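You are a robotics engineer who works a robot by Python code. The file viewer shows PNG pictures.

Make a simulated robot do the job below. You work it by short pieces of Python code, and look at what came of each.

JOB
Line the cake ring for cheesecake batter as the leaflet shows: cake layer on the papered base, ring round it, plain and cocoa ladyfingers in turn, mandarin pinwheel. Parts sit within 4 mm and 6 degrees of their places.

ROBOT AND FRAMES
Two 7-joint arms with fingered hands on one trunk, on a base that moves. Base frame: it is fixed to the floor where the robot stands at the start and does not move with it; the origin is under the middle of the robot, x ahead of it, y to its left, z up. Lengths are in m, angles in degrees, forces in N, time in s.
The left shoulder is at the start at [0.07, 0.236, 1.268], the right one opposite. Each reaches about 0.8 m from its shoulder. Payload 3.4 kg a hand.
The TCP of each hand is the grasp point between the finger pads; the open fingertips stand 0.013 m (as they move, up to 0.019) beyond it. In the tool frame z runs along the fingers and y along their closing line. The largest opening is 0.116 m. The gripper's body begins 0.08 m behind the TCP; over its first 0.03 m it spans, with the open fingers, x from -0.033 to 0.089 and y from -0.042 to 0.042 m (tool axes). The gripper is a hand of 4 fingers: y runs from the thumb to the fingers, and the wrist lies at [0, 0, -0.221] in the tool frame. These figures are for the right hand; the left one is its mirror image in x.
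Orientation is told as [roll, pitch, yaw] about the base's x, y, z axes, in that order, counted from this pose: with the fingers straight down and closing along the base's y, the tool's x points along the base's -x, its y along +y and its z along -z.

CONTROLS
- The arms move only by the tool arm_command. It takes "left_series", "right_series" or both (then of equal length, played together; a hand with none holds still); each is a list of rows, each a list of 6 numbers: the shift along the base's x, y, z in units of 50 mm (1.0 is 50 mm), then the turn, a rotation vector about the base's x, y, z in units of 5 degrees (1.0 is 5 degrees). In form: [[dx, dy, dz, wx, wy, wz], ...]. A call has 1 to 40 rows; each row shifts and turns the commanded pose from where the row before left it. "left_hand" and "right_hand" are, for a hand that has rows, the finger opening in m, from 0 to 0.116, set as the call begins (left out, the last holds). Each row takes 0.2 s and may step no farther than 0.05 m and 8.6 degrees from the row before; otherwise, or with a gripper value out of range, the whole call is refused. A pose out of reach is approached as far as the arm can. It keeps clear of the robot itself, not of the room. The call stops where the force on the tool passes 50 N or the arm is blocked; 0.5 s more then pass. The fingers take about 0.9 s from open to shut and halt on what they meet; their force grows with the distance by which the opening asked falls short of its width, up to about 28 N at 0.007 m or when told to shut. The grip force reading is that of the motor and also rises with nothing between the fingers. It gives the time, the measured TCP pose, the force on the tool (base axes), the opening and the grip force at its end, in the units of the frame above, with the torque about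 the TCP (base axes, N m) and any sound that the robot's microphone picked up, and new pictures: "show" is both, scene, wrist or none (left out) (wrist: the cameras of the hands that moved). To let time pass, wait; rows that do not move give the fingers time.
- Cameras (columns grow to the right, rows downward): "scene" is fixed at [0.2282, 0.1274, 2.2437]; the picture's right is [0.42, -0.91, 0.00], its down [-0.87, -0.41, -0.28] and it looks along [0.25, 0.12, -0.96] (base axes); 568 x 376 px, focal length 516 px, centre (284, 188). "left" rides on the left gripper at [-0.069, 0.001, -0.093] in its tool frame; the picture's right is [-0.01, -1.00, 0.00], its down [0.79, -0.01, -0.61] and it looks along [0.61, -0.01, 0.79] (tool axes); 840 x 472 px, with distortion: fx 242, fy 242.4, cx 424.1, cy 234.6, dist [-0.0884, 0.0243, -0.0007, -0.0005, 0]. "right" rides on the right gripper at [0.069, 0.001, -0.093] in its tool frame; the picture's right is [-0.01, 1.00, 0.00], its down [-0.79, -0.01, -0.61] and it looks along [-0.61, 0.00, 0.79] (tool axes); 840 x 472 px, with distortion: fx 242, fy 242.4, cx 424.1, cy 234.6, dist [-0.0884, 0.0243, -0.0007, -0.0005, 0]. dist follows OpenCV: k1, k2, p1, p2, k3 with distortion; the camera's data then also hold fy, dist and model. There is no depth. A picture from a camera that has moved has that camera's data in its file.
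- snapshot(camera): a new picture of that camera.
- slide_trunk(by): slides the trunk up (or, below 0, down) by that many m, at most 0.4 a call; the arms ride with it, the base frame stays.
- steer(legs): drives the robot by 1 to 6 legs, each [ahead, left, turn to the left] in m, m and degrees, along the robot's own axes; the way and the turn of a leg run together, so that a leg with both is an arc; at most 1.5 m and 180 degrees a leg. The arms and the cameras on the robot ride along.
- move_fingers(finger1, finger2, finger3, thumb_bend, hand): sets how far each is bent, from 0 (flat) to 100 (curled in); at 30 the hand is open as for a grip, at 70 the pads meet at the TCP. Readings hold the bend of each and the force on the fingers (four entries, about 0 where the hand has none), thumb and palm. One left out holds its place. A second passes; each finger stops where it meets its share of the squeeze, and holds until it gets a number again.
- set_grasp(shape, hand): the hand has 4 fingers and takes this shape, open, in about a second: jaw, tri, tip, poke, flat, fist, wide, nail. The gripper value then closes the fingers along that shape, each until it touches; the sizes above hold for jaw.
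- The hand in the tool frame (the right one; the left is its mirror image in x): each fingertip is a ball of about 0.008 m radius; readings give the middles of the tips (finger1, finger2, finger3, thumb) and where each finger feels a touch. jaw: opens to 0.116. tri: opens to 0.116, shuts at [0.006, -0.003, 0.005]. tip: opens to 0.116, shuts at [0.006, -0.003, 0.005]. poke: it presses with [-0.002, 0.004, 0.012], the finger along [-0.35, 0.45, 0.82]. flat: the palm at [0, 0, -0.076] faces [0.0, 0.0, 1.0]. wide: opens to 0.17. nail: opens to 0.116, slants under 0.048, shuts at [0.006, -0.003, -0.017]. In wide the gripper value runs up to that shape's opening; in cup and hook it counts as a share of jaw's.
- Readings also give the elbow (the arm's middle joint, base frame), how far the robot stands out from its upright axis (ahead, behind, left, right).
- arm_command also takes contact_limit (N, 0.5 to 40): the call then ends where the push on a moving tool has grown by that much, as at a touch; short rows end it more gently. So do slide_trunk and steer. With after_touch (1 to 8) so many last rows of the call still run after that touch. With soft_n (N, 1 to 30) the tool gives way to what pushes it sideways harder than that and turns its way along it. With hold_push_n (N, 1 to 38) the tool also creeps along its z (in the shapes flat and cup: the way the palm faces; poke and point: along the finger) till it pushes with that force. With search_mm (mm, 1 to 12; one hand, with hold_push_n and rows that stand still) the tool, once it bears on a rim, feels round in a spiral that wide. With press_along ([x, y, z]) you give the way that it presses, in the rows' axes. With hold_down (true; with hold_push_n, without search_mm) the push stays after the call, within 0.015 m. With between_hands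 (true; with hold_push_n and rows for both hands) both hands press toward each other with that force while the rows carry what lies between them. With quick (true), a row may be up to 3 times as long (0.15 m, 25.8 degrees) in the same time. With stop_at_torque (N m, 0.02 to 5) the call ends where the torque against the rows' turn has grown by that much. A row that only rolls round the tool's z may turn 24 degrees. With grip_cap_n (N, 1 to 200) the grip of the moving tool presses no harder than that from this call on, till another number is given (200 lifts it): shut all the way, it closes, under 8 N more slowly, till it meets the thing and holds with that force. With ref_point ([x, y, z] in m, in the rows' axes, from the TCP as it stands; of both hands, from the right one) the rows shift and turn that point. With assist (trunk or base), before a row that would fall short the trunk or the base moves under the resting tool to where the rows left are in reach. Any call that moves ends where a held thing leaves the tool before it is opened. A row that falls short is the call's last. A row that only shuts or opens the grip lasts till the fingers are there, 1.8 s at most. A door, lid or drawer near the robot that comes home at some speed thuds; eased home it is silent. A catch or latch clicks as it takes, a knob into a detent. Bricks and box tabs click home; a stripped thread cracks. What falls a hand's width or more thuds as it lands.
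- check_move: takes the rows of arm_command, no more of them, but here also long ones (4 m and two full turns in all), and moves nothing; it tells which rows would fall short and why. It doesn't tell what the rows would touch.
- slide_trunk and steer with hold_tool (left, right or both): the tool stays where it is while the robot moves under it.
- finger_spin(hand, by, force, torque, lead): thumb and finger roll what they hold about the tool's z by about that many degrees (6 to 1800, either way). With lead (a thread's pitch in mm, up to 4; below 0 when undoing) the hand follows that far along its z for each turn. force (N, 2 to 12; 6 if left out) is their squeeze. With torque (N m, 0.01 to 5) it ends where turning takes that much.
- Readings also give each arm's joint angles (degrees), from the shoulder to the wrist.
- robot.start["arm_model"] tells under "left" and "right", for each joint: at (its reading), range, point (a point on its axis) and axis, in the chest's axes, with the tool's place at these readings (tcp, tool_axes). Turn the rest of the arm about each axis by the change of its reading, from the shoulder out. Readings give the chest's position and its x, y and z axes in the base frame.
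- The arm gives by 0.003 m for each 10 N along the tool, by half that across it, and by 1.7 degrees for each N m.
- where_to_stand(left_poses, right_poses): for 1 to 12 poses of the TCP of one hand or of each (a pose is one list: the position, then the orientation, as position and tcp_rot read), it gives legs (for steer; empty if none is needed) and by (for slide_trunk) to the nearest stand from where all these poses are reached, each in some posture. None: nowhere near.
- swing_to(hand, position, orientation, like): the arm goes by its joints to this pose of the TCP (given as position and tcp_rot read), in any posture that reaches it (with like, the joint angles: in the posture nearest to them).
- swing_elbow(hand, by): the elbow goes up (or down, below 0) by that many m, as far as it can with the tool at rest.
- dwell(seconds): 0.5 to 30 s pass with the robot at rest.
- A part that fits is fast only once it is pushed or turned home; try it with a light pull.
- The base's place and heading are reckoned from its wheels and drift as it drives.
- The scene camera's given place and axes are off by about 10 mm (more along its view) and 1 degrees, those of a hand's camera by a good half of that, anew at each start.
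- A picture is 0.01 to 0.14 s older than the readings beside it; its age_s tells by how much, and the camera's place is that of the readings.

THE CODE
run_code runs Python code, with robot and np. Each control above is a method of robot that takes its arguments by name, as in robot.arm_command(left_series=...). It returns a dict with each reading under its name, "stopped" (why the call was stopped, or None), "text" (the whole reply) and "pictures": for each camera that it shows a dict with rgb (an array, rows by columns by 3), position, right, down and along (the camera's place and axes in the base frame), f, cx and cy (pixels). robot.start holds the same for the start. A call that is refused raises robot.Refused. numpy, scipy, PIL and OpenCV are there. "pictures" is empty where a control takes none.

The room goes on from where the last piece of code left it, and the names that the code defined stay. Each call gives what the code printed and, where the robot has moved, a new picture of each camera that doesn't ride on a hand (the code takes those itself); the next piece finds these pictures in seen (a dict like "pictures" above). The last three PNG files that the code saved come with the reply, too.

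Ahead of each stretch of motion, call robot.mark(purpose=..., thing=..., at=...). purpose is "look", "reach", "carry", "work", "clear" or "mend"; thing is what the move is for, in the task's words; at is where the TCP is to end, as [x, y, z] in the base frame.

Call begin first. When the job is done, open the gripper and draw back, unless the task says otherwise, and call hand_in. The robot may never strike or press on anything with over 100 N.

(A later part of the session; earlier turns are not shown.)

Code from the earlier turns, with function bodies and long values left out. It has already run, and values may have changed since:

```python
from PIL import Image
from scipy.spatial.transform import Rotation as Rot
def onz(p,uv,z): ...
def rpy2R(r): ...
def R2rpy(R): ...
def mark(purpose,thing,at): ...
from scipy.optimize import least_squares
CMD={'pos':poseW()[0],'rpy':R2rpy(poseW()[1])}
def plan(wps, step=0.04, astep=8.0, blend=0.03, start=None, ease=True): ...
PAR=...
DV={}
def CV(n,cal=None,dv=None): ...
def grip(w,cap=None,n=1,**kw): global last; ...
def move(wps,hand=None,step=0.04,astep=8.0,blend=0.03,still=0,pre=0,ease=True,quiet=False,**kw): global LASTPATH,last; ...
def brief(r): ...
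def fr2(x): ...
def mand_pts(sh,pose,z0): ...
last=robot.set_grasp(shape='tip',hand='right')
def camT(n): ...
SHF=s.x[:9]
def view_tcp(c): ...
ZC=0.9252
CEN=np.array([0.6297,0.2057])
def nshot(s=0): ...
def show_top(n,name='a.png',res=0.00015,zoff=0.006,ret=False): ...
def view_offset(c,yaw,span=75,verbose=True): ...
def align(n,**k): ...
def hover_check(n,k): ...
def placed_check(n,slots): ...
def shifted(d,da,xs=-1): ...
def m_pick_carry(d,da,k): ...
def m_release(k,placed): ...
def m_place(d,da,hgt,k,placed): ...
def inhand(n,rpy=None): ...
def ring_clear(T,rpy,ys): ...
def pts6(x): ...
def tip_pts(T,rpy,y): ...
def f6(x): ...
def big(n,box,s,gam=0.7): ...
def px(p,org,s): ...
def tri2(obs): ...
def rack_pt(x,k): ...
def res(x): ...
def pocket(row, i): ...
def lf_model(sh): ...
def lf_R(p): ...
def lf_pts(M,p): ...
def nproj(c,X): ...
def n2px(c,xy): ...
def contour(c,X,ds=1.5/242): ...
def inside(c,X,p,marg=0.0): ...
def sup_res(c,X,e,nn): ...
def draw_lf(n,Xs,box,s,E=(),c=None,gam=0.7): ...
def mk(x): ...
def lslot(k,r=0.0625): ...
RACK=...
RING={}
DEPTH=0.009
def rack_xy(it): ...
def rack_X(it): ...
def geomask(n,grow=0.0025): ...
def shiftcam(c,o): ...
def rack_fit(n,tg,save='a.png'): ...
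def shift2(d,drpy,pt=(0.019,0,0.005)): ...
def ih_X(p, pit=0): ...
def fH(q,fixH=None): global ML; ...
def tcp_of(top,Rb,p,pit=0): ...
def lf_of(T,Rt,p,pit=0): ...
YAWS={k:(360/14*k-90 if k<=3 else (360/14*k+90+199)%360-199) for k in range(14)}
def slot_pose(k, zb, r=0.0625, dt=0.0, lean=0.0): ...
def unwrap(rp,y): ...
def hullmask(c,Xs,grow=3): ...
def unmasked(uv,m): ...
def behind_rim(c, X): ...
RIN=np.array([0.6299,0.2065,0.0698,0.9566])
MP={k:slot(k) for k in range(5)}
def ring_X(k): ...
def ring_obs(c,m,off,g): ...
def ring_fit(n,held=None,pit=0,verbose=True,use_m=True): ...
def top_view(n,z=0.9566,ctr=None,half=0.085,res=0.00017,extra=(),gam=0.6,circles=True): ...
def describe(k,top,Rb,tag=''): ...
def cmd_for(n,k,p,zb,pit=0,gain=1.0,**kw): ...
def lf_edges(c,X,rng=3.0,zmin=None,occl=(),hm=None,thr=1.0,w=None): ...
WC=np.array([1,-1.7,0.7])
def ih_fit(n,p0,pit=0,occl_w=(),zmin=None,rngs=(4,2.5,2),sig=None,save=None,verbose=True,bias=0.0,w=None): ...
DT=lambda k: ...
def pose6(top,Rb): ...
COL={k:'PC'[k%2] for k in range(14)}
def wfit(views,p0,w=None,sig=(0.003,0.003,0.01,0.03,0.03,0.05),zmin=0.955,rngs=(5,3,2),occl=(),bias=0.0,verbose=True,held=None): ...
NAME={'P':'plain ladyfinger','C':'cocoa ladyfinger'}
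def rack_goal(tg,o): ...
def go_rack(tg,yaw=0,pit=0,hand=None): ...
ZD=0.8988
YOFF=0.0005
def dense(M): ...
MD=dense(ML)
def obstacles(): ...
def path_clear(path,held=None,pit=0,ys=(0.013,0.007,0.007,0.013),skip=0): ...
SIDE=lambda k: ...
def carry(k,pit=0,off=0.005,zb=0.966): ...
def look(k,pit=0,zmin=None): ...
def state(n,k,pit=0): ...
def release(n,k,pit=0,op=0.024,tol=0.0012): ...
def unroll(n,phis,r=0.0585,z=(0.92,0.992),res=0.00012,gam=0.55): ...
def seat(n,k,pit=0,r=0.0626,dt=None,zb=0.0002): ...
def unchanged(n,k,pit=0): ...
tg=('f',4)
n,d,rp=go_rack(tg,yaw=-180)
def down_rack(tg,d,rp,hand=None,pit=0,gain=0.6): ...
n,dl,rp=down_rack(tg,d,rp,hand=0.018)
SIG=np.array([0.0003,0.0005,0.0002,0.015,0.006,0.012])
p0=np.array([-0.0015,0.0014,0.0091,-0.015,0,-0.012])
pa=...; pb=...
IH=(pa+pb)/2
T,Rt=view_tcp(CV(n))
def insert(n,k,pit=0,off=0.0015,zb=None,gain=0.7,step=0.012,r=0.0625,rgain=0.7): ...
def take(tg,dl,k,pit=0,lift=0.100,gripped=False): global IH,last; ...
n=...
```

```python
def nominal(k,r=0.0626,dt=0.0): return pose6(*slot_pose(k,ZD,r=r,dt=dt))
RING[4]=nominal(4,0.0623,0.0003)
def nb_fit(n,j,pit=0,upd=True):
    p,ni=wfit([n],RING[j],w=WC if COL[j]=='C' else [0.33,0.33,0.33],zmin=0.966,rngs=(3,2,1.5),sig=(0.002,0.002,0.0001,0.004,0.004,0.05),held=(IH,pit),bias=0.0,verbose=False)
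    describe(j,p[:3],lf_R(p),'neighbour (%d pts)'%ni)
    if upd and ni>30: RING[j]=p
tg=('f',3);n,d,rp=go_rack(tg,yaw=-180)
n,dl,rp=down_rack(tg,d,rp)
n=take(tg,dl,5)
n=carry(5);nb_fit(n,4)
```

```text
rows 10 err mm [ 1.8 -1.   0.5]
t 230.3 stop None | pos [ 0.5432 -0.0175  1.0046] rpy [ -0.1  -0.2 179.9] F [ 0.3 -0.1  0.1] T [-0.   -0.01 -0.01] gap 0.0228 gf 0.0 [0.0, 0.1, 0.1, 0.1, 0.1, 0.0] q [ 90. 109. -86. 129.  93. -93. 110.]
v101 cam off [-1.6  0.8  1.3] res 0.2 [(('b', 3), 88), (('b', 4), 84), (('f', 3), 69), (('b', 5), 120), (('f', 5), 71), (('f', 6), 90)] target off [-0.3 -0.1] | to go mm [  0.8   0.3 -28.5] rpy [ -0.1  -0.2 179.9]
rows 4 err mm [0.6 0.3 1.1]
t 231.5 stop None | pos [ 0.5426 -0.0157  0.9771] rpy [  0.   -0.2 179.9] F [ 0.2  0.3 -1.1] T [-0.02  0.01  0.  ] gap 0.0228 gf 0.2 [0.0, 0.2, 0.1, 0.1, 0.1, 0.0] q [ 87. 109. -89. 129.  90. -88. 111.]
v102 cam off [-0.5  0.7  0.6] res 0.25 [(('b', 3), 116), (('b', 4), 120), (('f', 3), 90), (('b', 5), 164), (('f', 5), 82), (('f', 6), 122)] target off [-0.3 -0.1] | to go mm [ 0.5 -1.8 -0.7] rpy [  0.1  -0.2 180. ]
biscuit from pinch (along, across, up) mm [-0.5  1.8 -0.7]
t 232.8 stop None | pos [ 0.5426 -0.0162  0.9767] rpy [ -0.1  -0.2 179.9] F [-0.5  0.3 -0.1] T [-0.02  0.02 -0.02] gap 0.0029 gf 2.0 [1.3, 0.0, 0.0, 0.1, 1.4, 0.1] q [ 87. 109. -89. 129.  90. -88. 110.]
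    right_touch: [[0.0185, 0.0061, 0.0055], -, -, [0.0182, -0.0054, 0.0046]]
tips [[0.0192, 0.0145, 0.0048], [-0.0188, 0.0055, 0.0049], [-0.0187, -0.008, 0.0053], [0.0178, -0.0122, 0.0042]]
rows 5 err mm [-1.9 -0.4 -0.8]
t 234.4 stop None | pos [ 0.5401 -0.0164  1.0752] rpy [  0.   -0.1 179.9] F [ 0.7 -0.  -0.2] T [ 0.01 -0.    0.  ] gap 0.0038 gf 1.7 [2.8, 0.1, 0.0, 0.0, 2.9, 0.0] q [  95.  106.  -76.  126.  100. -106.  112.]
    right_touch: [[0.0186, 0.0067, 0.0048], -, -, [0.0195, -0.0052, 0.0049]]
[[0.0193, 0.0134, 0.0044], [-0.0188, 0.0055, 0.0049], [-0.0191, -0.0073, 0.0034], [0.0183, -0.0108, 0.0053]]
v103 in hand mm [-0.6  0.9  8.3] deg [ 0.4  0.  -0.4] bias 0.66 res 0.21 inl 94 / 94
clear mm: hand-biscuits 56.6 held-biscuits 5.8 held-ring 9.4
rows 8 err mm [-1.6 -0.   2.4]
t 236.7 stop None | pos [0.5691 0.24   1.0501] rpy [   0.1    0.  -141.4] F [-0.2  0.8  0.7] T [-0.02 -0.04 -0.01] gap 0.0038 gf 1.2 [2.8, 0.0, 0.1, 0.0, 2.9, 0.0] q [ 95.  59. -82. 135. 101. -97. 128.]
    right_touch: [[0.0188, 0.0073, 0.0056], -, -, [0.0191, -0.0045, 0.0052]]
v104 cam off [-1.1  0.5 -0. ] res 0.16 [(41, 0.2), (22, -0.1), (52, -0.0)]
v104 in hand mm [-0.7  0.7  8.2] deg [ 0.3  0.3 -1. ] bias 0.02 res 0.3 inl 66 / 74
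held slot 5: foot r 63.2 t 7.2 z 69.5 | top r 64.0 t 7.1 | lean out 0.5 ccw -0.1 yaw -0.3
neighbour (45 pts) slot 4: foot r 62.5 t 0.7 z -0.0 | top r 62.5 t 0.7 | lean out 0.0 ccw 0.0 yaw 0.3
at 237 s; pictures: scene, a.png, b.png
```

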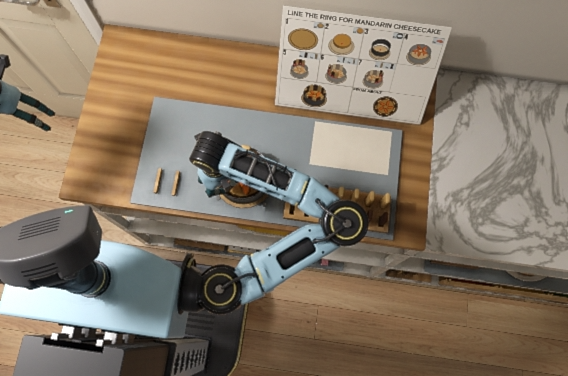

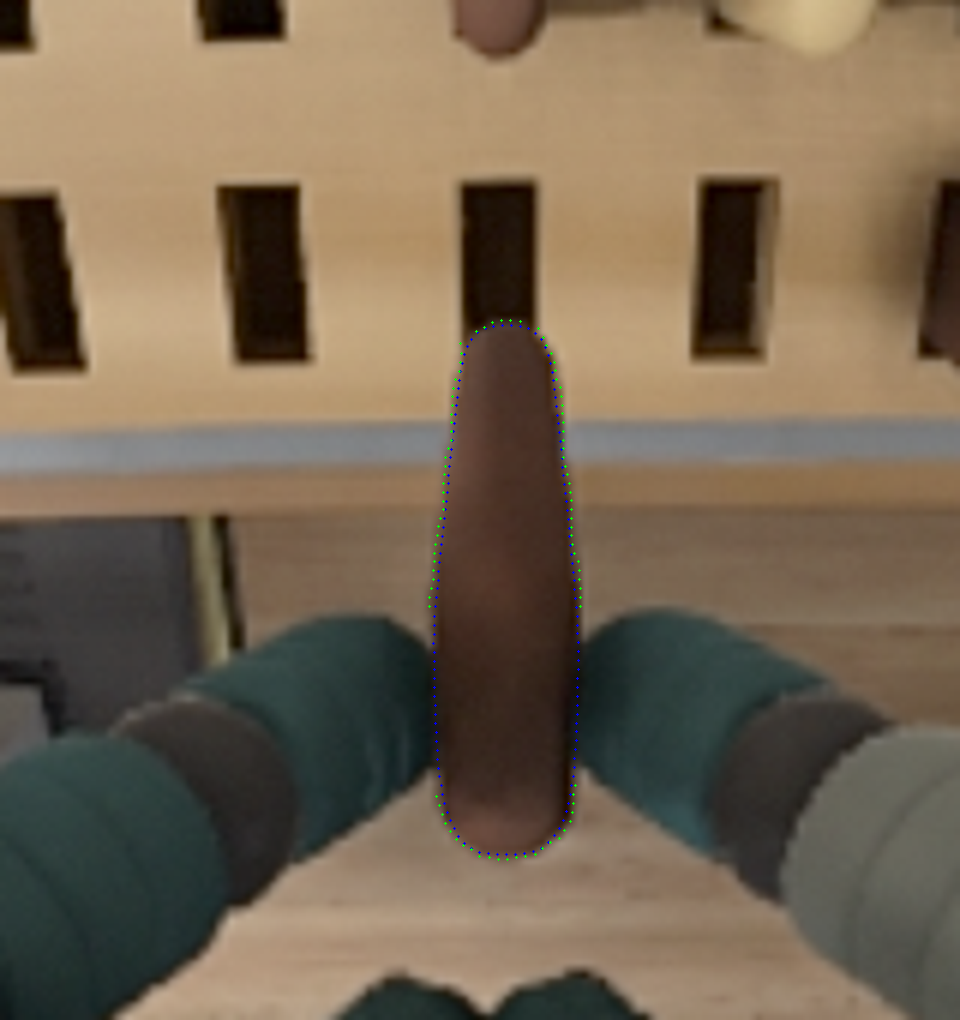

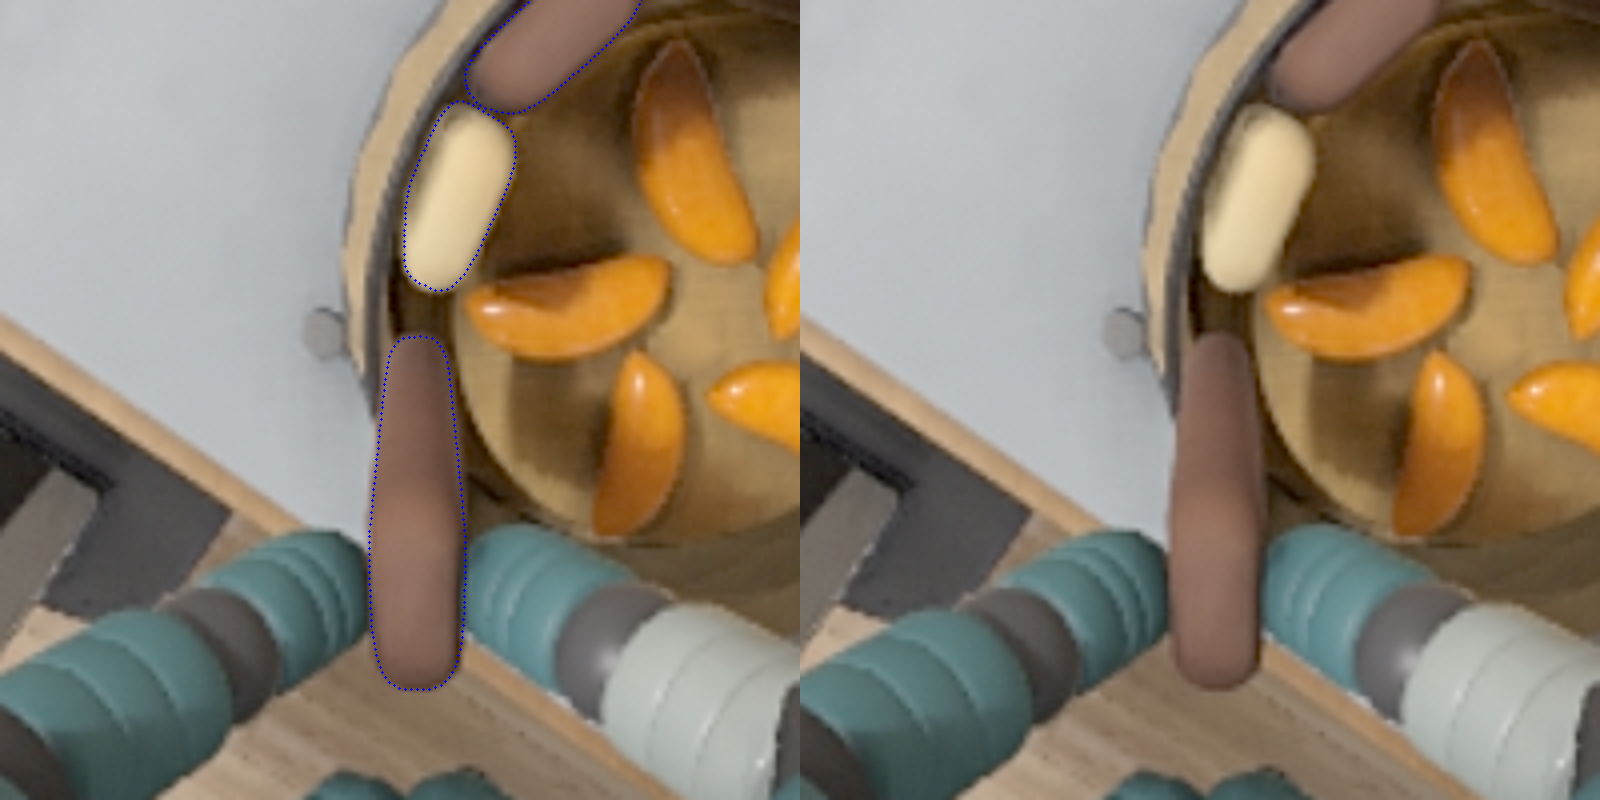

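```python
n=insert(n,5)
if unchanged(n,5):
    n=seat(n,5);n=release(n,5)
```

```text
shift mm [  4.3   2.6 -65.5] [-0.2  0.   0.2]
rows 7 err mm [ 2.1 -0.8  2.4]
t 238.4 stop None | pos [0.5771 0.2418 0.9846] rpy [   0.    -0.1 -140.8] F [0.8 1.1 0.3] T [-0.01 -0.02 -0.01] gap 0.0038 gf 1.7 [2.8, 0.0, 0.1, 0.1, 2.8, 0.1] q [ 87.  59. -88. 135.  89. -91. 127.]
    right_touch: [[0.0195, 0.0073, 0.0052], -, -, [0.0191, -0.0055, 0.0052]]
v105 cam off [-1.1 -0.4  0.4] res 0.21 [(20, 0.3), (28, -0.1), (45, -0.2)]
v105 in hand mm [-0.6  0.5  8.2] deg [0.2 0.  0.3] bias -0.02 res 0.2 inl 35 / 43
held slot 5: foot r 62.1 t 0.3 z 3.7 | top r 62.8 t -0.0 | lean out 0.5 ccw -0.2 yaw 0.2
in-hand change mm [ 0.  -0.4]
shift mm [-0.2  0.5 -3.1]
rows 3 err mm [-0.4  0.5  1.3]
t 239.5 stop None | pos [0.5745 0.2437 0.9804] rpy [   0.     0.  -140.8] F [0.6 0.6 0. ] T [-0.03  0.04  0.03] gap 0.0038 gf 2.2 [3.0, 0.0, 0.0, 0.0, 2.8, 0.0] q [ 87.  59. -88. 135.  88. -91. 127.]
    right_touch: [[0.0193, 0.0072, 0.0055], -, -, [0.0185, -0.0053, 0.0049]]
v106 cam off [-1.2 -0.6  0.4] res 0.21 [(25, 0.3), (24, -0.0), (43, -0.2)]
v106 in hand mm [-0.7  0.6  8.2] deg [0.2 0.  0.4] bias -0.01 res 0.27 inl 29 / 37
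held slot 5: foot r 63.6 t 0.8 z 0.6 | top r 64.3 t 0.7 | lean out 0.5 ccw -0.1 yaw 0.2
t 240.6 stop None | pos [0.5742 0.2437 0.9805] rpy [   0.     0.  -140.8] F [0.5 0.6 0.4] T [-0.03  0.01 -0.01] gap 0.0225 gf 0.1 [0.0, 0.1, 0.1, 0.1, 0.0, 0.0] q [ 87.  59. -88. 135.  88. -91. 127.]
tips [[0.0191, 0.0207, 0.005], [-0.0191, 0.0195, 0.0049], [-0.019, -0.0184, 0.0041], [0.0177, -0.0201, 0.0053]]
v107 cam off [-1.3 -0.6  0.5] res 0.23 [(24, 0.4), (29, -0.1), (45, -0.2)]
top [0.5886 0.2556 0.9838] res 0.35 inl 47 / 70
stands slot 5: foot r 64.2 t 1.1 z -0.0 | top r 64.6 t 1.0 | lean out 0.2 ccw -0.1 yaw 1.2
at 241 s; pictures: scene, b.png, c.png
```

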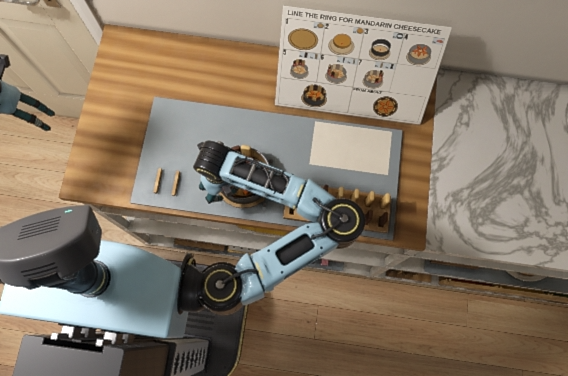

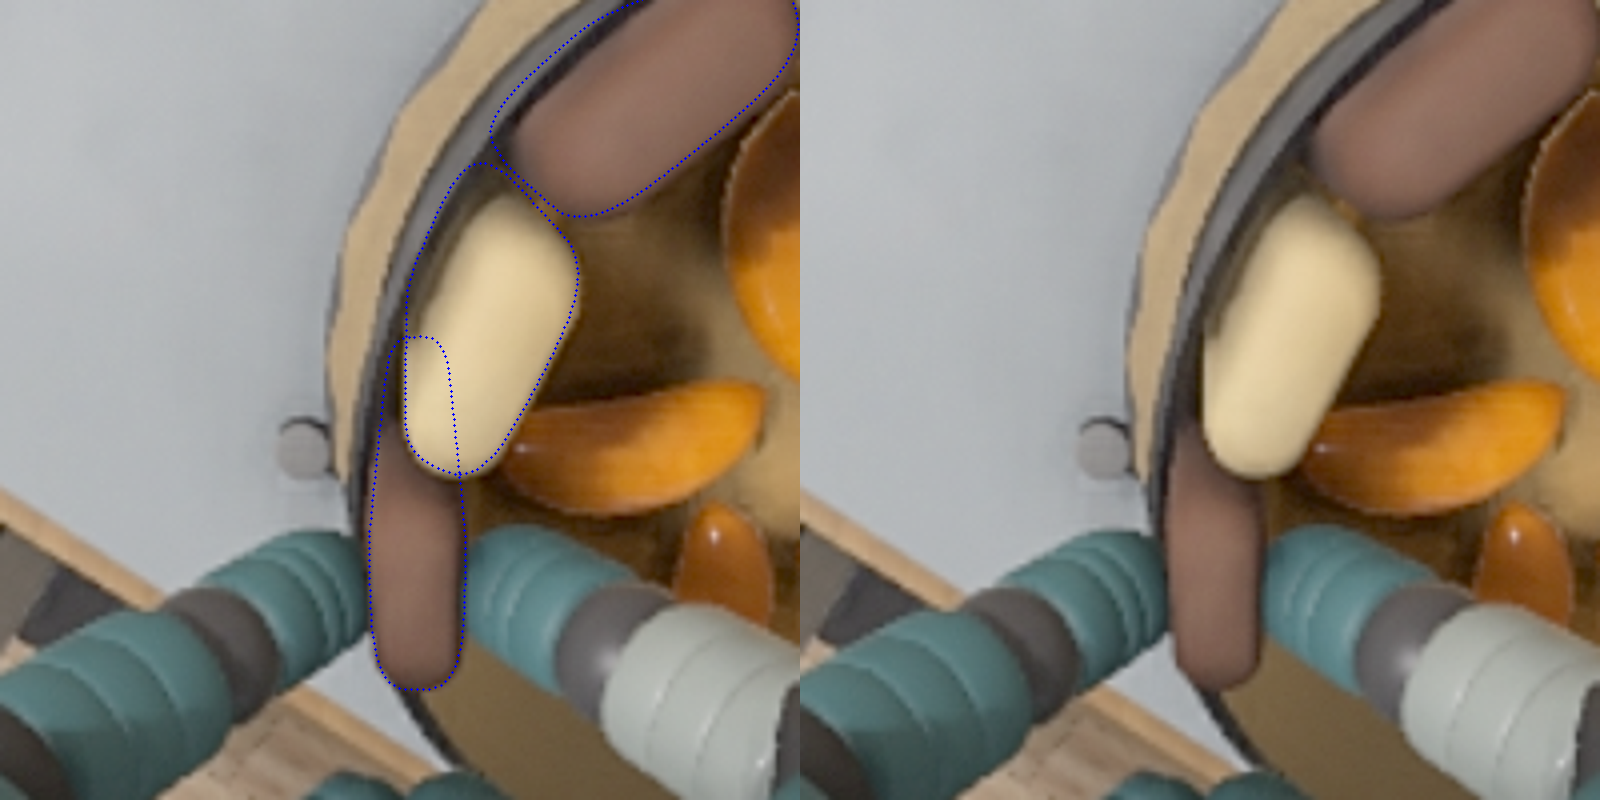

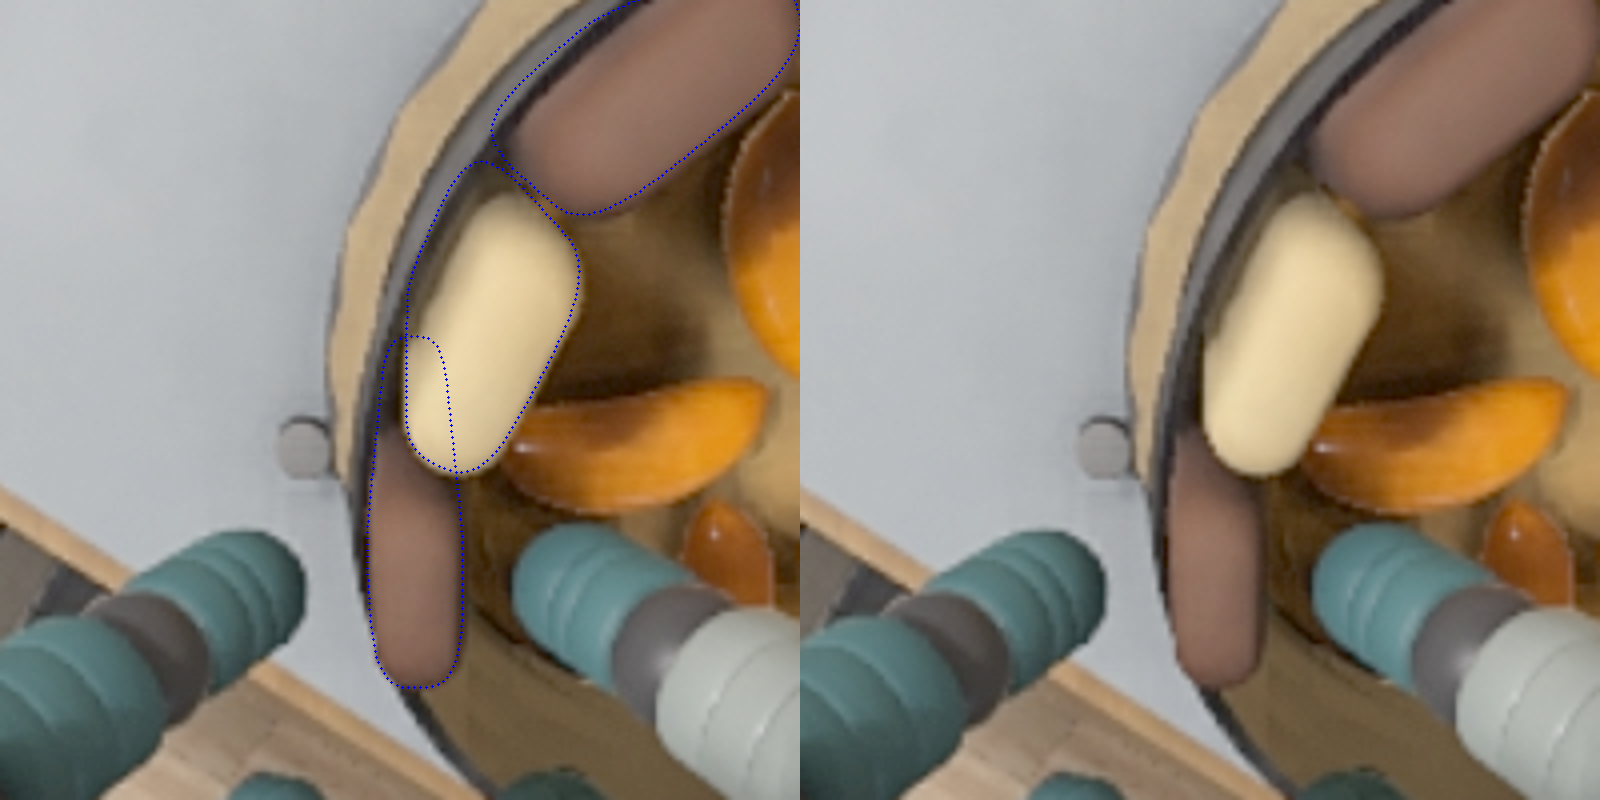

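```python
tg=('b',4);n,d,rp=go_rack(tg,yaw=-180)
n,dl,rp=down_rack(tg,d,rp,hand=0.018)
n=take(tg,dl,6)
n=carry(6,off=0.0045);nb_fit(n,5)
```

```text
rows 10 err mm [ 1.  -0.7  2.3]
t 243.2 stop None | pos [ 0.5923 -0.0574  1.0064] rpy [  0.   -0.3 180. ] F [-0.  -0.4 -0.3] T [ 0.02  0.01 -0.02] gap 0.0225 gf 0.0 [0.0, 0.1, 0.1, 0.0, 0.0, 0.0] q [ 88. 100. -84. 113.  92. -94. 104.]
v108 cam off [-2.4 -0.1  0.4] res 0.19 [(('b', 4), 75), (('b', 5), 43), (('b', 3), 44), (('b', 6), 83), (('f', 5), 20)] target off [-0.2 -0.1] | to go mm [  0.2  -0.6 -30.4] rpy [  -0.1   -0.3 -179.9]
rows 4 err mm [0.4 0.9 0.6]
t 244.5 stop None | pos [ 0.5918 -0.0559  0.9747] rpy [  0.1  -0.2 180. ] F [ 0.1  0.5 -0.9] T [-0.05 -0.02 -0.01] gap 0.0168 gf 0.1 [0.0, 0.0, 0.0, 0.0, 0.0, 0.1] q [ 84. 100. -87. 113.  90. -88. 104.]
v109 cam off [-0.9  0.   0.8] res 0.21 [(('b', 4), 76), (('b', 3), 41), (('b', 5), 41), (('b', 6), 92)] target off [0.1 0.1] | to go mm [ 0.7 -1.3  2.4] rpy [   0.1   -0.3 -180. ]
biscuit from pinch (along, across, up) mm [-0.7  1.3  2.4]
t 245.6 stop None | pos [ 0.5921 -0.0575  0.9746] rpy [  0.1  -0.2 180. ] F [ 0.1 -0.3  0.4] T [ 0.02  0.03 -0.04] gap 0.004 gf 2.1 [2.0, 0.0, 0.0, 0.1, 2.1, 0.1] q [ 84. 100. -87. 113.  90. -88. 104.]
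    right_touch: [[0.0185, 0.0071, 0.0049], -, -, [0.0178, -0.0046, 0.005]]
tips [[0.0188, 0.014, 0.0046], [-0.0193, 0.008, 0.0045], [-0.0187, -0.0053, 0.0041], [0.0172, -0.0114, 0.0043]]
rows 5 err mm [ 0.8 -0.7  2.7]
t 247.1 stop None | pos [ 0.5922 -0.0574  1.0768] rpy [  0.   -0.2 180. ] F [ 0.4 -0.2 -0.4] T [ 0.   -0.03  0.01] gap 0.0042 gf 1.9 [2.4, 0.1, 0.0, 0.0, 2.4, 0.0] q [  90.   97.  -74.  110.   96. -106.  104.]
    right_touch: [[0.0187, 0.0078, 0.0045], -, -, [0.0176, -0.0034, 0.0051]]
[[0.0188, 0.014, 0.0046], [-0.0195, 0.0079, 0.0045], [-0.0185, -0.0057, 0.0038], [0.0172, -0.0114, 0.0043]]
v110 in hand mm [-1.   1.4 11.4] deg [-1.7 -0.2 -0.4] bias 0.48 res 0.41 inl 65 / 95
clear mm: hand-biscuits 54.4 held-biscuits 5.3 held-ring 9.3
rows 10 err mm [-0.5 -2.1  2.3]
t 249.6 stop None | pos [0.5607 0.2094 1.0468] rpy [   2.1    0.1 -115.6] F [0.2 0.4 0. ] T [-0.03  0.02  0.01] gap 0.0042 gf 1.6 [2.4, 0.0, 0.0, 0.0, 2.4, 0.0] q [ 93.  67. -79. 140.  99. -98.  99.]
    right_touch: [[0.019, 0.0081, 0.0054], -, -, [0.018, -0.0036, 0.0045]]
v111 cam off [ 0.4 -0.8  0.1] res 0.12 [(32, 0.1), (10, -0.1), (47, -0.1)]
v111 in hand mm [-1.   1.6 11.4] deg [-2.7  0.2 -1.7] bias -0.12 res 0.23 inl 66 / 85
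held slot 6: foot r 61.6 t 6.7 z 69.3 | top r 62.1 t 6.5 | lean out 0.4 ccw -0.2 yaw -0.4
neighbour (32 pts) slot 5: foot r 64.2 t 0.6 z -0.0 | top r 64.5 t 0.5 | lean out 0.2 ccw -0.1 yaw 1.1
at 250 s; pictures: scene, a.png, b.png
```

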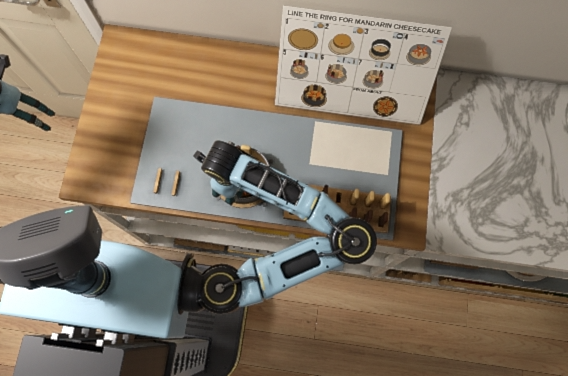

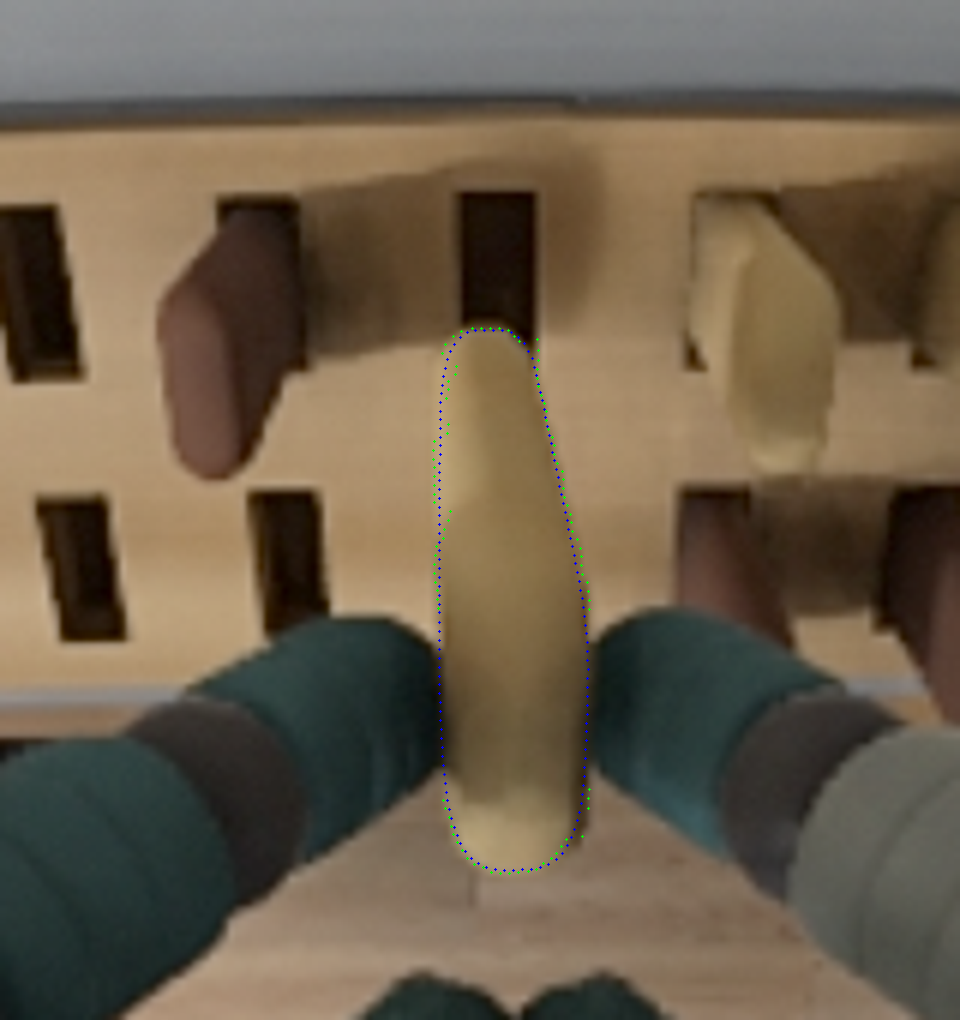

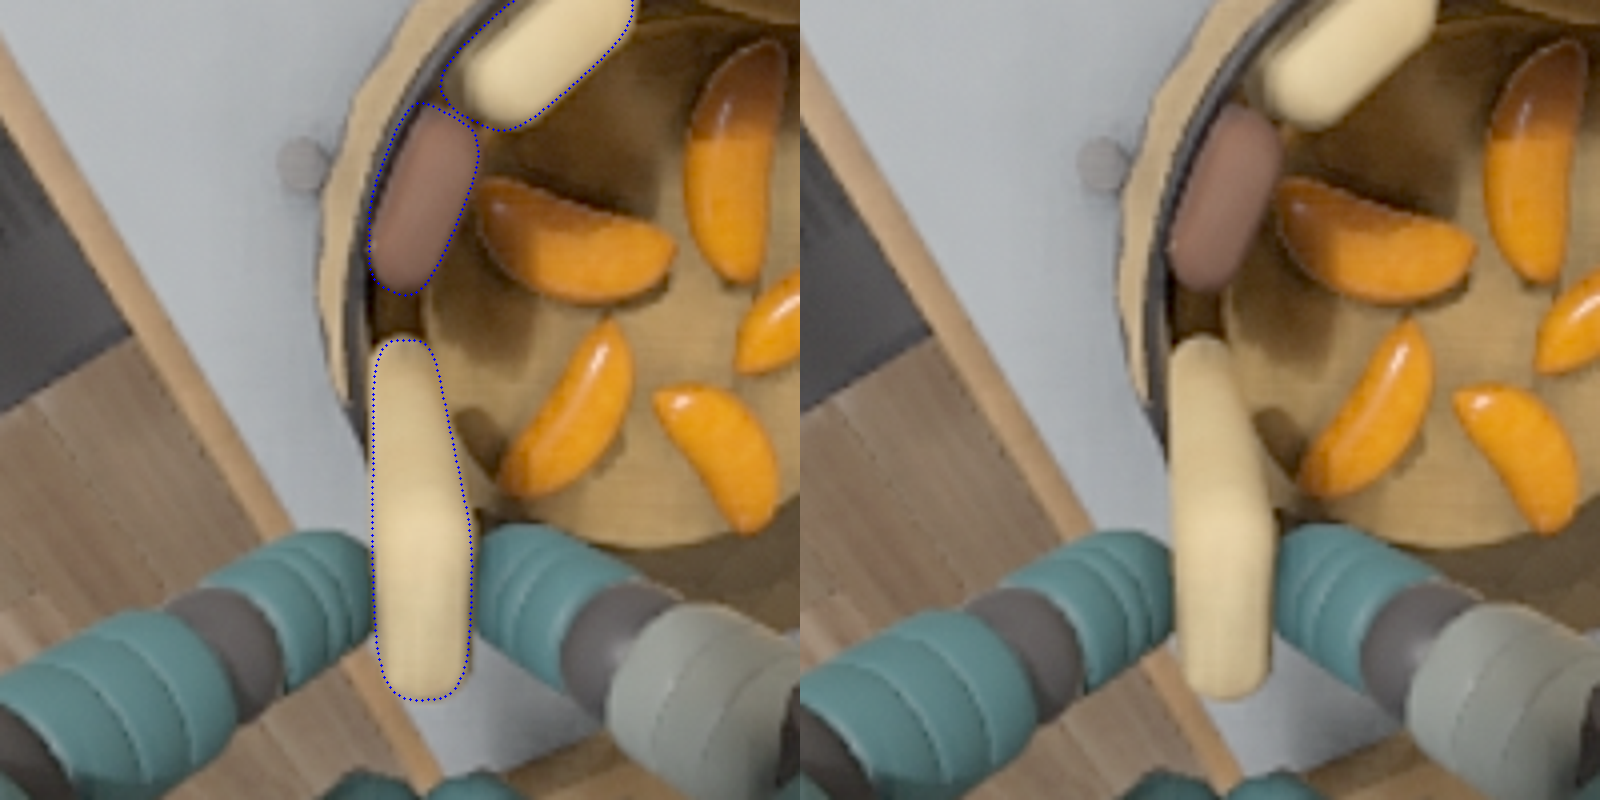

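```python
IH[3]=np.radians(-2.1);IH[1]=0.0015
n=insert(n,6)
if unchanged(n,6):
    n=seat(n,6,r=0.0624);n=release(n,6)
```

```text
shift mm [  1.4   4.3 -65.3] [0.2 0.1 0.3]
rows 7 err mm [0.6 0.1 2.3]
t 251.5 stop None | pos [0.5632 0.2159 0.9815] rpy [   2.4    0.3 -115.2] F [ 0.   0.4 -0.2] T [-0.01 -0.02 -0.01] gap 0.0042 gf 1.5 [2.4, 0.1, 0.1, 0.0, 2.4, 0.0] q [ 88.  67. -88. 141.  87. -90.  99.]
    right_touch: [[0.018, 0.0083, 0.0044], -, -, [0.0179, -0.0035, 0.0053]]
v112 cam off [0.  0.2 0.2] res 0.11 [(18, 0.5), (12, -0.2), (32, -0.1)]
v112 in hand mm [-1.5  1.6 11.4] deg [-2.4 -0.2 -0.4] bias 0.46 res 0.21 inl 36 / 46
held slot 6: foot r 63.1 t 0.1 z 4.7 | top r 63.4 t 0.1 | lean out 0.2 ccw -0.0 yaw 0.3
in-hand change mm [-0.6  0.1]
shift mm [ 0.7 -0.2 -4.1]
rows 3 err mm [-0.9 -1.2  1.2]
t 252.5 stop None | pos [0.5624 0.2143 0.9763] rpy [   2.4    0.3 -115.2] F [0.2 0.  0.2] T [-0.03  0.04  0.01] gap 0.0042 gf 2.0 [2.4, 0.0, 0.0, 0.0, 2.3, 0.0] q [ 87.  67. -89. 140.  86. -90.  99.]
    right_touch: [[0.0186, 0.0082, 0.0055], -, -, [0.0178, -0.0046, 0.0051]]
v113 cam off [-0.2 -0.8  0.7] res 0.34 [(18, 0.4), (12, -0.1), (35, -0.2)]
v113 in hand mm [-1.3  1.4 11.4] deg [-1.8 -0.2 -1. ] bias 0.48 res 0.16 inl 40 / 45
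held slot 6: foot r 61.9 t 0.3 z 0.2 | top r 62.1 t 0.4 | lean out 0.1 ccw 0.0 yaw 0.1
t 253.9 stop None | pos [0.5622 0.2144 0.9762] rpy [   2.4    0.3 -115.2] F [-0.3 -0.   0.6] T [-0.01  0.02  0.  ] gap 0.0228 gf 0.1 [0.0, 0.0, 0.0, 0.0, 0.0, 0.1] q [ 87.  67. -89. 140.  86. -90.  99.]
tips [[0.0193, 0.0208, 0.0053], [-0.0195, 0.02, 0.0044], [-0.0188, -0.0204, 0.0053], [0.0183, -0.0199, 0.0051]]
v114 cam off [-0.1 -0.8  0.7] res 0.33 [(21, 0.6), (25, -0.2), (45, -0.2)]
top [0.5719 0.2341 0.9838] res 0.48 inl 56 / 75
stands slot 6: foot r 64.0 t -0.5 z -0.0 | top r 64.4 t -0.5 | lean out 0.2 ccw 0.0 yaw 0.5
at 254 s; pictures: scene, b.png, c.png
```

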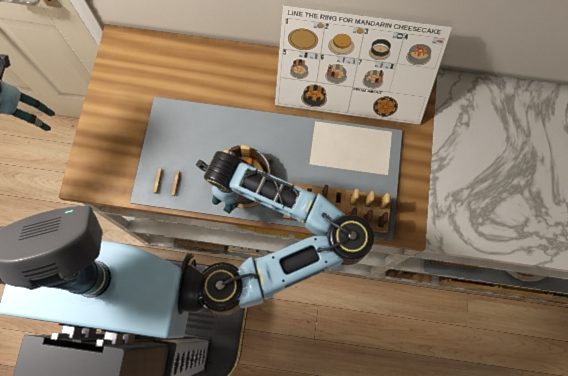

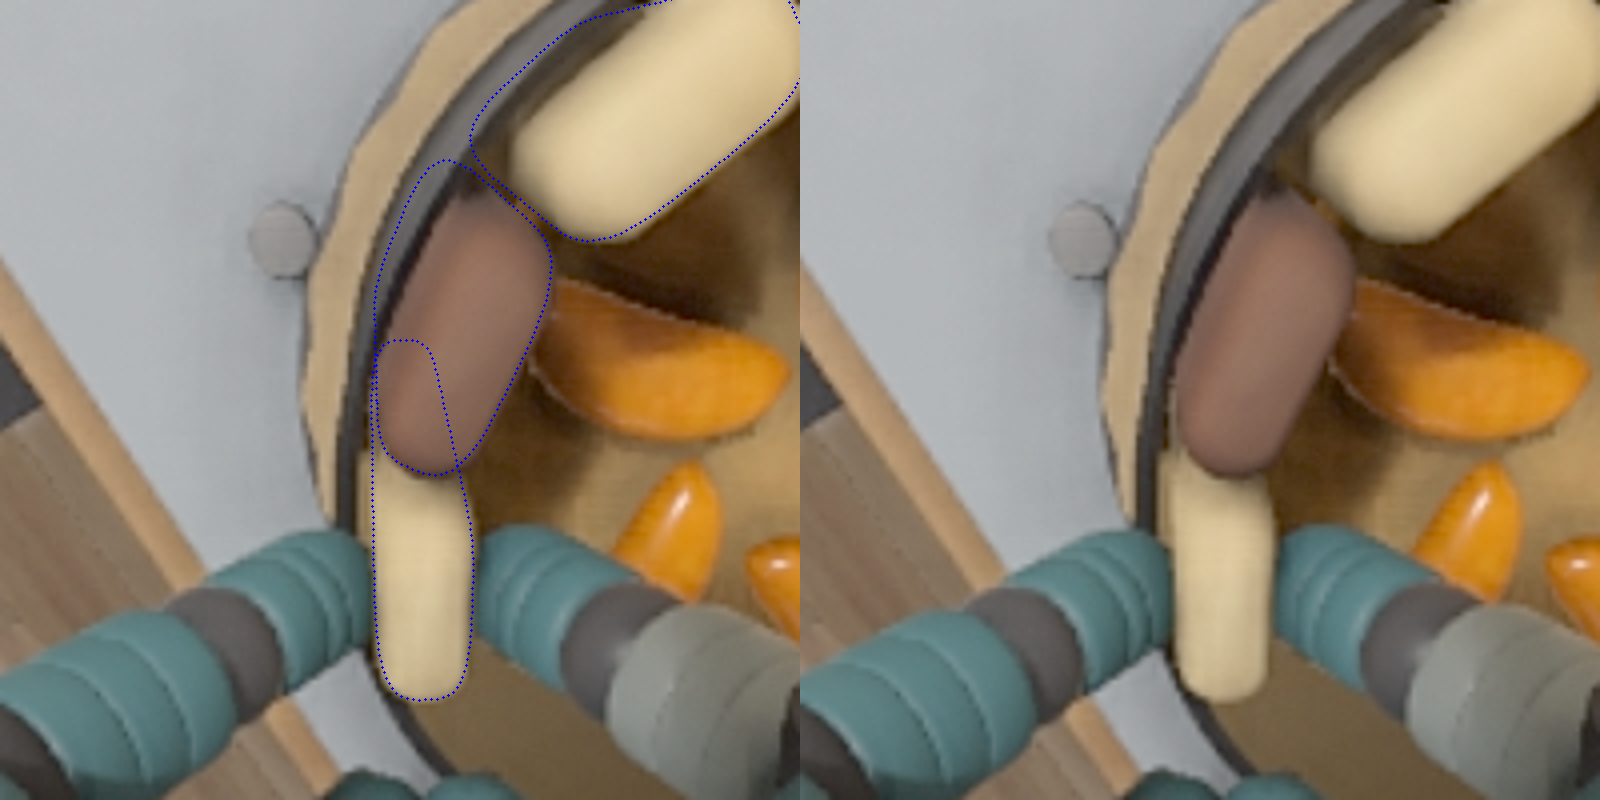

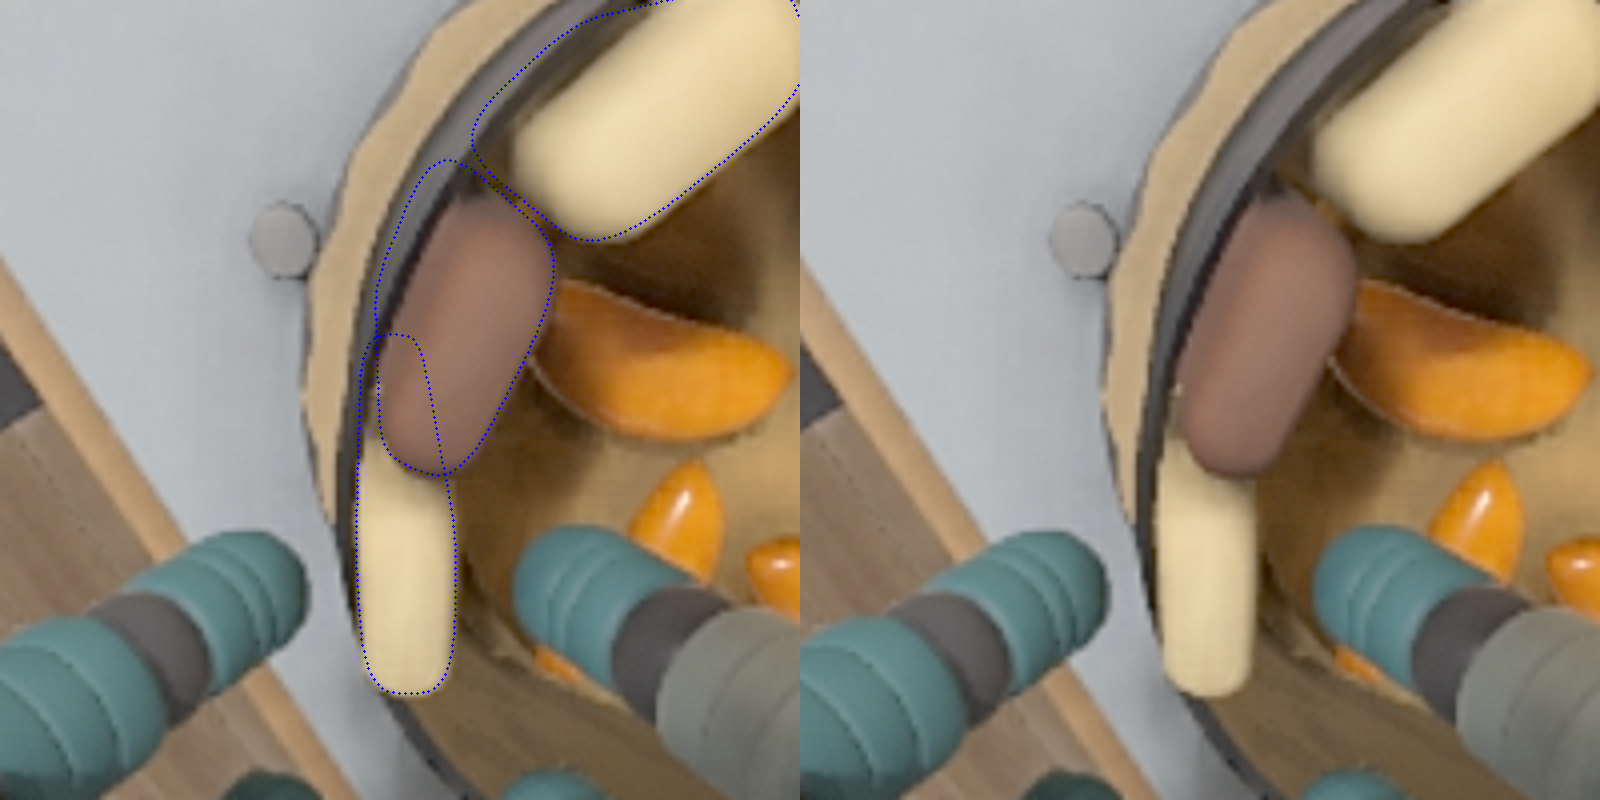

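```python
def ring_fit(n,held=None,pit=0,verbose=True,use_m=False):
    DV[n]=np.zeros(6);c0=CV(n);m0=geomask(n)
    if held is not None: m0=m0|hullmask(camT(n),[ih_X(held,pit)])
    MX={k:mand_pts(SHF,MP[k],ZC) for k in MP};o=np.zeros(3)
    for g in (0.0035,0.002,0.0015):
        c=shiftcam(c0,o);near=[k for k in RING if (RING[k][:2]-CEN)@(c['position'][:2]-RING[k][:2])>-0.0016]
        mL=hullmask(c,[ring_X(k) for k in RING]);mN=hullmask(c,[ring_X(k) for k in near],2);mm=hullmask(c,MX.values(),2)
        mR=hullmask(c,[X[X[:,2]>0.955] for X in (lf_pts(MD,RING[k]) for k in RING)],2)
        ob=ring_obs(c,m0|mR|mm,None,g);ob['rin']=unmasked(ob['rin'],mL);ob['cake']=ring_obs(c,m0|mN|mm,None,g)['cake']
        def f(o,parts=False):
            cc=shiftcam(c0,o);r=[(np.linalg.norm(onz(cc,ob[nm],x[3]).reshape(-1,3)[:,:2]-x[:2],axis=1)-x[2])*1000 for nm,x in (('cake',PAR['cake2']),('rin',RIN),('rout',PAR['ring2'])) if len(ob[nm])>1]
            if parts: return r
            return np.concatenate(r+[(o[:2]-[-0.0008,0])/0.0015,np.full(30,(o[2]-0.0003)/0.002)])
        s=least_squares(f,o,x_scale=0.001,loss='soft_l1',f_scale=0.3 if g<0.003 else 0.8);o=s.x
    DV[n][3:]=o
    if verbose: print(n,'cam off',(o*1000).round(1),'res',np.median(np.abs(s.fun)).round(2),[(len(r),round(float(np.median(r)),1)) for r in f(o,True)])
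    return CV(n)
for v in ('v104','v106','v111','v113'): ring_fit(v,IH)
LEAN=0.8
def carry(k,pit=0,off=0.004,zb=0.966):
    top,Rb=slot_pose(k,zb,lean=LEAN,dt=DT(k)+SIDE(k)*off,r=0.0623);T,Rt=tcp_of(top,Rb,IH,pit);o=unwrap(R2rpy(Rt),YAWS[k])+[0.2,0,0]
    wps=[([T[0],T[1],max(CMD['pos'][2],T[2]+0.012)],o),(T,o)];cl=path_clear(plan(wps,0.04,8.4,0.03),IH,pit);assert cl.min()>0.003,cl
    move(wps,step=0.04,astep=8.4,blend=0.03);return look(k,pit)
def insert(n,k,pit=0,off=0.0015,zb=None,gain=0.7,step=0.012,r=0.0623,rgain=0.7):
    zb=ZD+0.004 if zb is None else zb
    T,Rt=view_tcp(CV(n));e=(T-CMD['pos'])[:2]
    T1,o1=cmd_for(n,k,IH,zb,pit,lean=LEAN,dt=DT(k)+SIDE(k)*off,r=r,gain=rgain);T1[:2]+=(1-gain)*e
    print('shift mm',((T1-CMD['pos'])*1000).round(1),(o1-CMD['rpy']).round(1))
    move([([T1[0],T1[1],CMD['pos'][2]-0.010],o1),(T1,o1)],step=step,blend=0.005);return look(k,pit,zmin=0.94)
seat.__defaults__=(0,0.0623,None,0.0006)
tg=('b',3);n,d,rp=go_rack(tg,yaw=-180)
n,dl,rp=down_rack(tg,d,rp)
n=take(tg,dl,7)
n=carry(7);nb_fit(n,6)
```

```text
v104 cam off [-1.1  0.5  0.2] res 0.16 [(56, 0.2), (22, -0.1), (53, 0.0)]
v106 cam off [-1.2 -0.6  0.5] res 0.12 [(30, 0.3), (20, -0.0), (37, -0.2)]
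v111 cam off [ 0.3 -0.7  0.3] res 0.12 [(37, 0.1), (10, -0.1), (50, 0.0)]
v113 cam off [-0.2 -0.7  0.8] res 0.23 [(25, 0.3), (12, -0.1), (35, -0.2)]
rows 11 err mm [-0.7 -0.   1.8]
t 256.7 stop None | pos [ 0.5907 -0.0166  1.0059] rpy [  0.2  -0.2 179.9] F [-1.4  0.8 -0.4] T [ 0.01 -0.   -0.01] gap 0.0231 gf 0.0 [0.1, 0.0, 0.0, 0.1, 0.0, 0.0] q [ 85.  98. -81. 119.  92. -93. 112.]
v115 cam off [-2.2  0.5  0.3] res 0.19 [(('b', 3), 72), (('b', 5), 85), (('b', 6), 97), (('f', 6), 31), (('b', 7), 101)] target off [-0.3 -0.1] | to go mm [  1.4  -1.4 -29.2] rpy [   0.2   -0.2 -180. ]
rows 4 err mm [-1.2 -0.5  0.5]
t 257.9 stop None | pos [ 0.591  -0.0176  0.9758] rpy [  0.3  -0.2 180. ] F [0.1 0.2 0.7] T [-0.02 -0.03  0.  ] gap 0.0231 gf 0.1 [0.0, 0.0, 0.0, 0.1, 0.1, 0.1] q [ 82.  98. -84. 119.  90. -88. 112.]
v116 cam off [-0.8  0.7  0.5] res 0.15 [(('b', 3), 90), (('b', 5), 90), (('b', 6), 124), (('f', 6), 59), (('b', 7), 142)] target off [-0.  -0.1] | to go mm [1.4 0.1 0.4] rpy [   0.3   -0.2 -180. ]
biscuit from pinch (along, across, up) mm [-1.4 -0.1  0.4]
t 259.2 stop None | pos [ 0.5909 -0.0174  0.9756] rpy [  0.3  -0.2 180. ] F [ 0.5 -0.8 -0.3] T [0. 0. 0.] gap 0.0046 gf 1.8 [0.8, 0.0, 0.0, 0.1, 0.8, 0.0] q [ 82.  98. -84. 119.  90. -88. 112.]
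    right_touch: [[0.0194, 0.0068, 0.0043], -, -, [0.0181, -0.0046, 0.0044]]
tips [[0.0195, 0.0137, 0.0057], [-0.0191, 0.0063, 0.0047], [-0.0186, -0.0073, 0.0044], [0.0183, -0.0119, 0.0043]]
t 259.5 stop None | pos [ 0.5909 -0.0173  0.9757] rpy [  0.3  -0.2 180. ] F [-0.9 -0.  -0.9] T [0.   0.   0.02] gap 0.0058 gf 1.5 [1.9, 0.0, 0.0, 0.1, 2.1, 0.1] q [ 82.  98. -84. 120.  90. -88. 112.]
    right_touch: [[0.0197, 0.0067, 0.0049], -, -, [0.0175, -0.0045, 0.0054]]
rows 5 err mm [-1.2 -2.3  2.1]
t 261.1 stop None | pos [ 0.591  -0.0195  1.0774] rpy [  0.2  -0.1 180. ] F [-0.3  0.8 -0.8] T [-0.03 -0.02 -0.04] gap 0.0056 gf 2.4 [2.1, 0.0, 0.0, 0.0, 2.1, 0.0] q [  88.   95.  -71.  116.   98. -105.  112.]
    right_touch: [[0.019, 0.0073, 0.0052], -, -, [0.0183, -0.0058, 0.0049]]
[[0.0195, 0.0137, 0.0057], [-0.019, 0.0067, 0.0046], [-0.0192, -0.0059, 0.0045], [0.0185, -0.0107, 0.0043]]
v117 in hand mm [-1.4  1.2  9.4] deg [-2.1 -0.1 -0.2] bias 0.47 res 0.28 inl 89 / 95
clear mm: hand-biscuits 56.6 held-biscuits 6.2 held-ring 9.1
rows 13 err mm [ 1.  -0.   2.6]
t 264.2 stop None | pos [0.566  0.1814 1.0491] rpy [  2.6  -0.4 -90.1] F [ 0.   0.1 -0.1] T [-0.01  0.    0.01] gap 0.0056 gf 1.8 [2.1, 0.0, 0.0, 0.0, 2.2, 0.0] q [  87.   74.  -72.  139.   99. -100.   67.]
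    right_touch: [[0.0186, 0.0073, 0.0052], -, -, [0.0183, -0.0048, 0.0051]]
v118 cam off [-0.3  0.5  0.6] res 0.22 [(33, 0.0), (5, -0.6), (40, -0.3)]
v118 in hand mm [-1.5  1.3  9.4] deg [-2.5 -0.  -0.3] bias 0.02 res 0.21 inl 90 / 94
held slot 7: foot r 62.2 t 4.3 z 69.0 | top r 62.8 t 3.8 | lean out 0.4 ccw -0.4 yaw -0.3
neighbour (46 pts) slot 6: foot r 63.7 t -0.9 z -0.0 | top r 64.0 t -0.9 | lean out 0.2 ccw 0.0 yaw 0.0
at 264 s; pictures: scene, a.png, b.png
```

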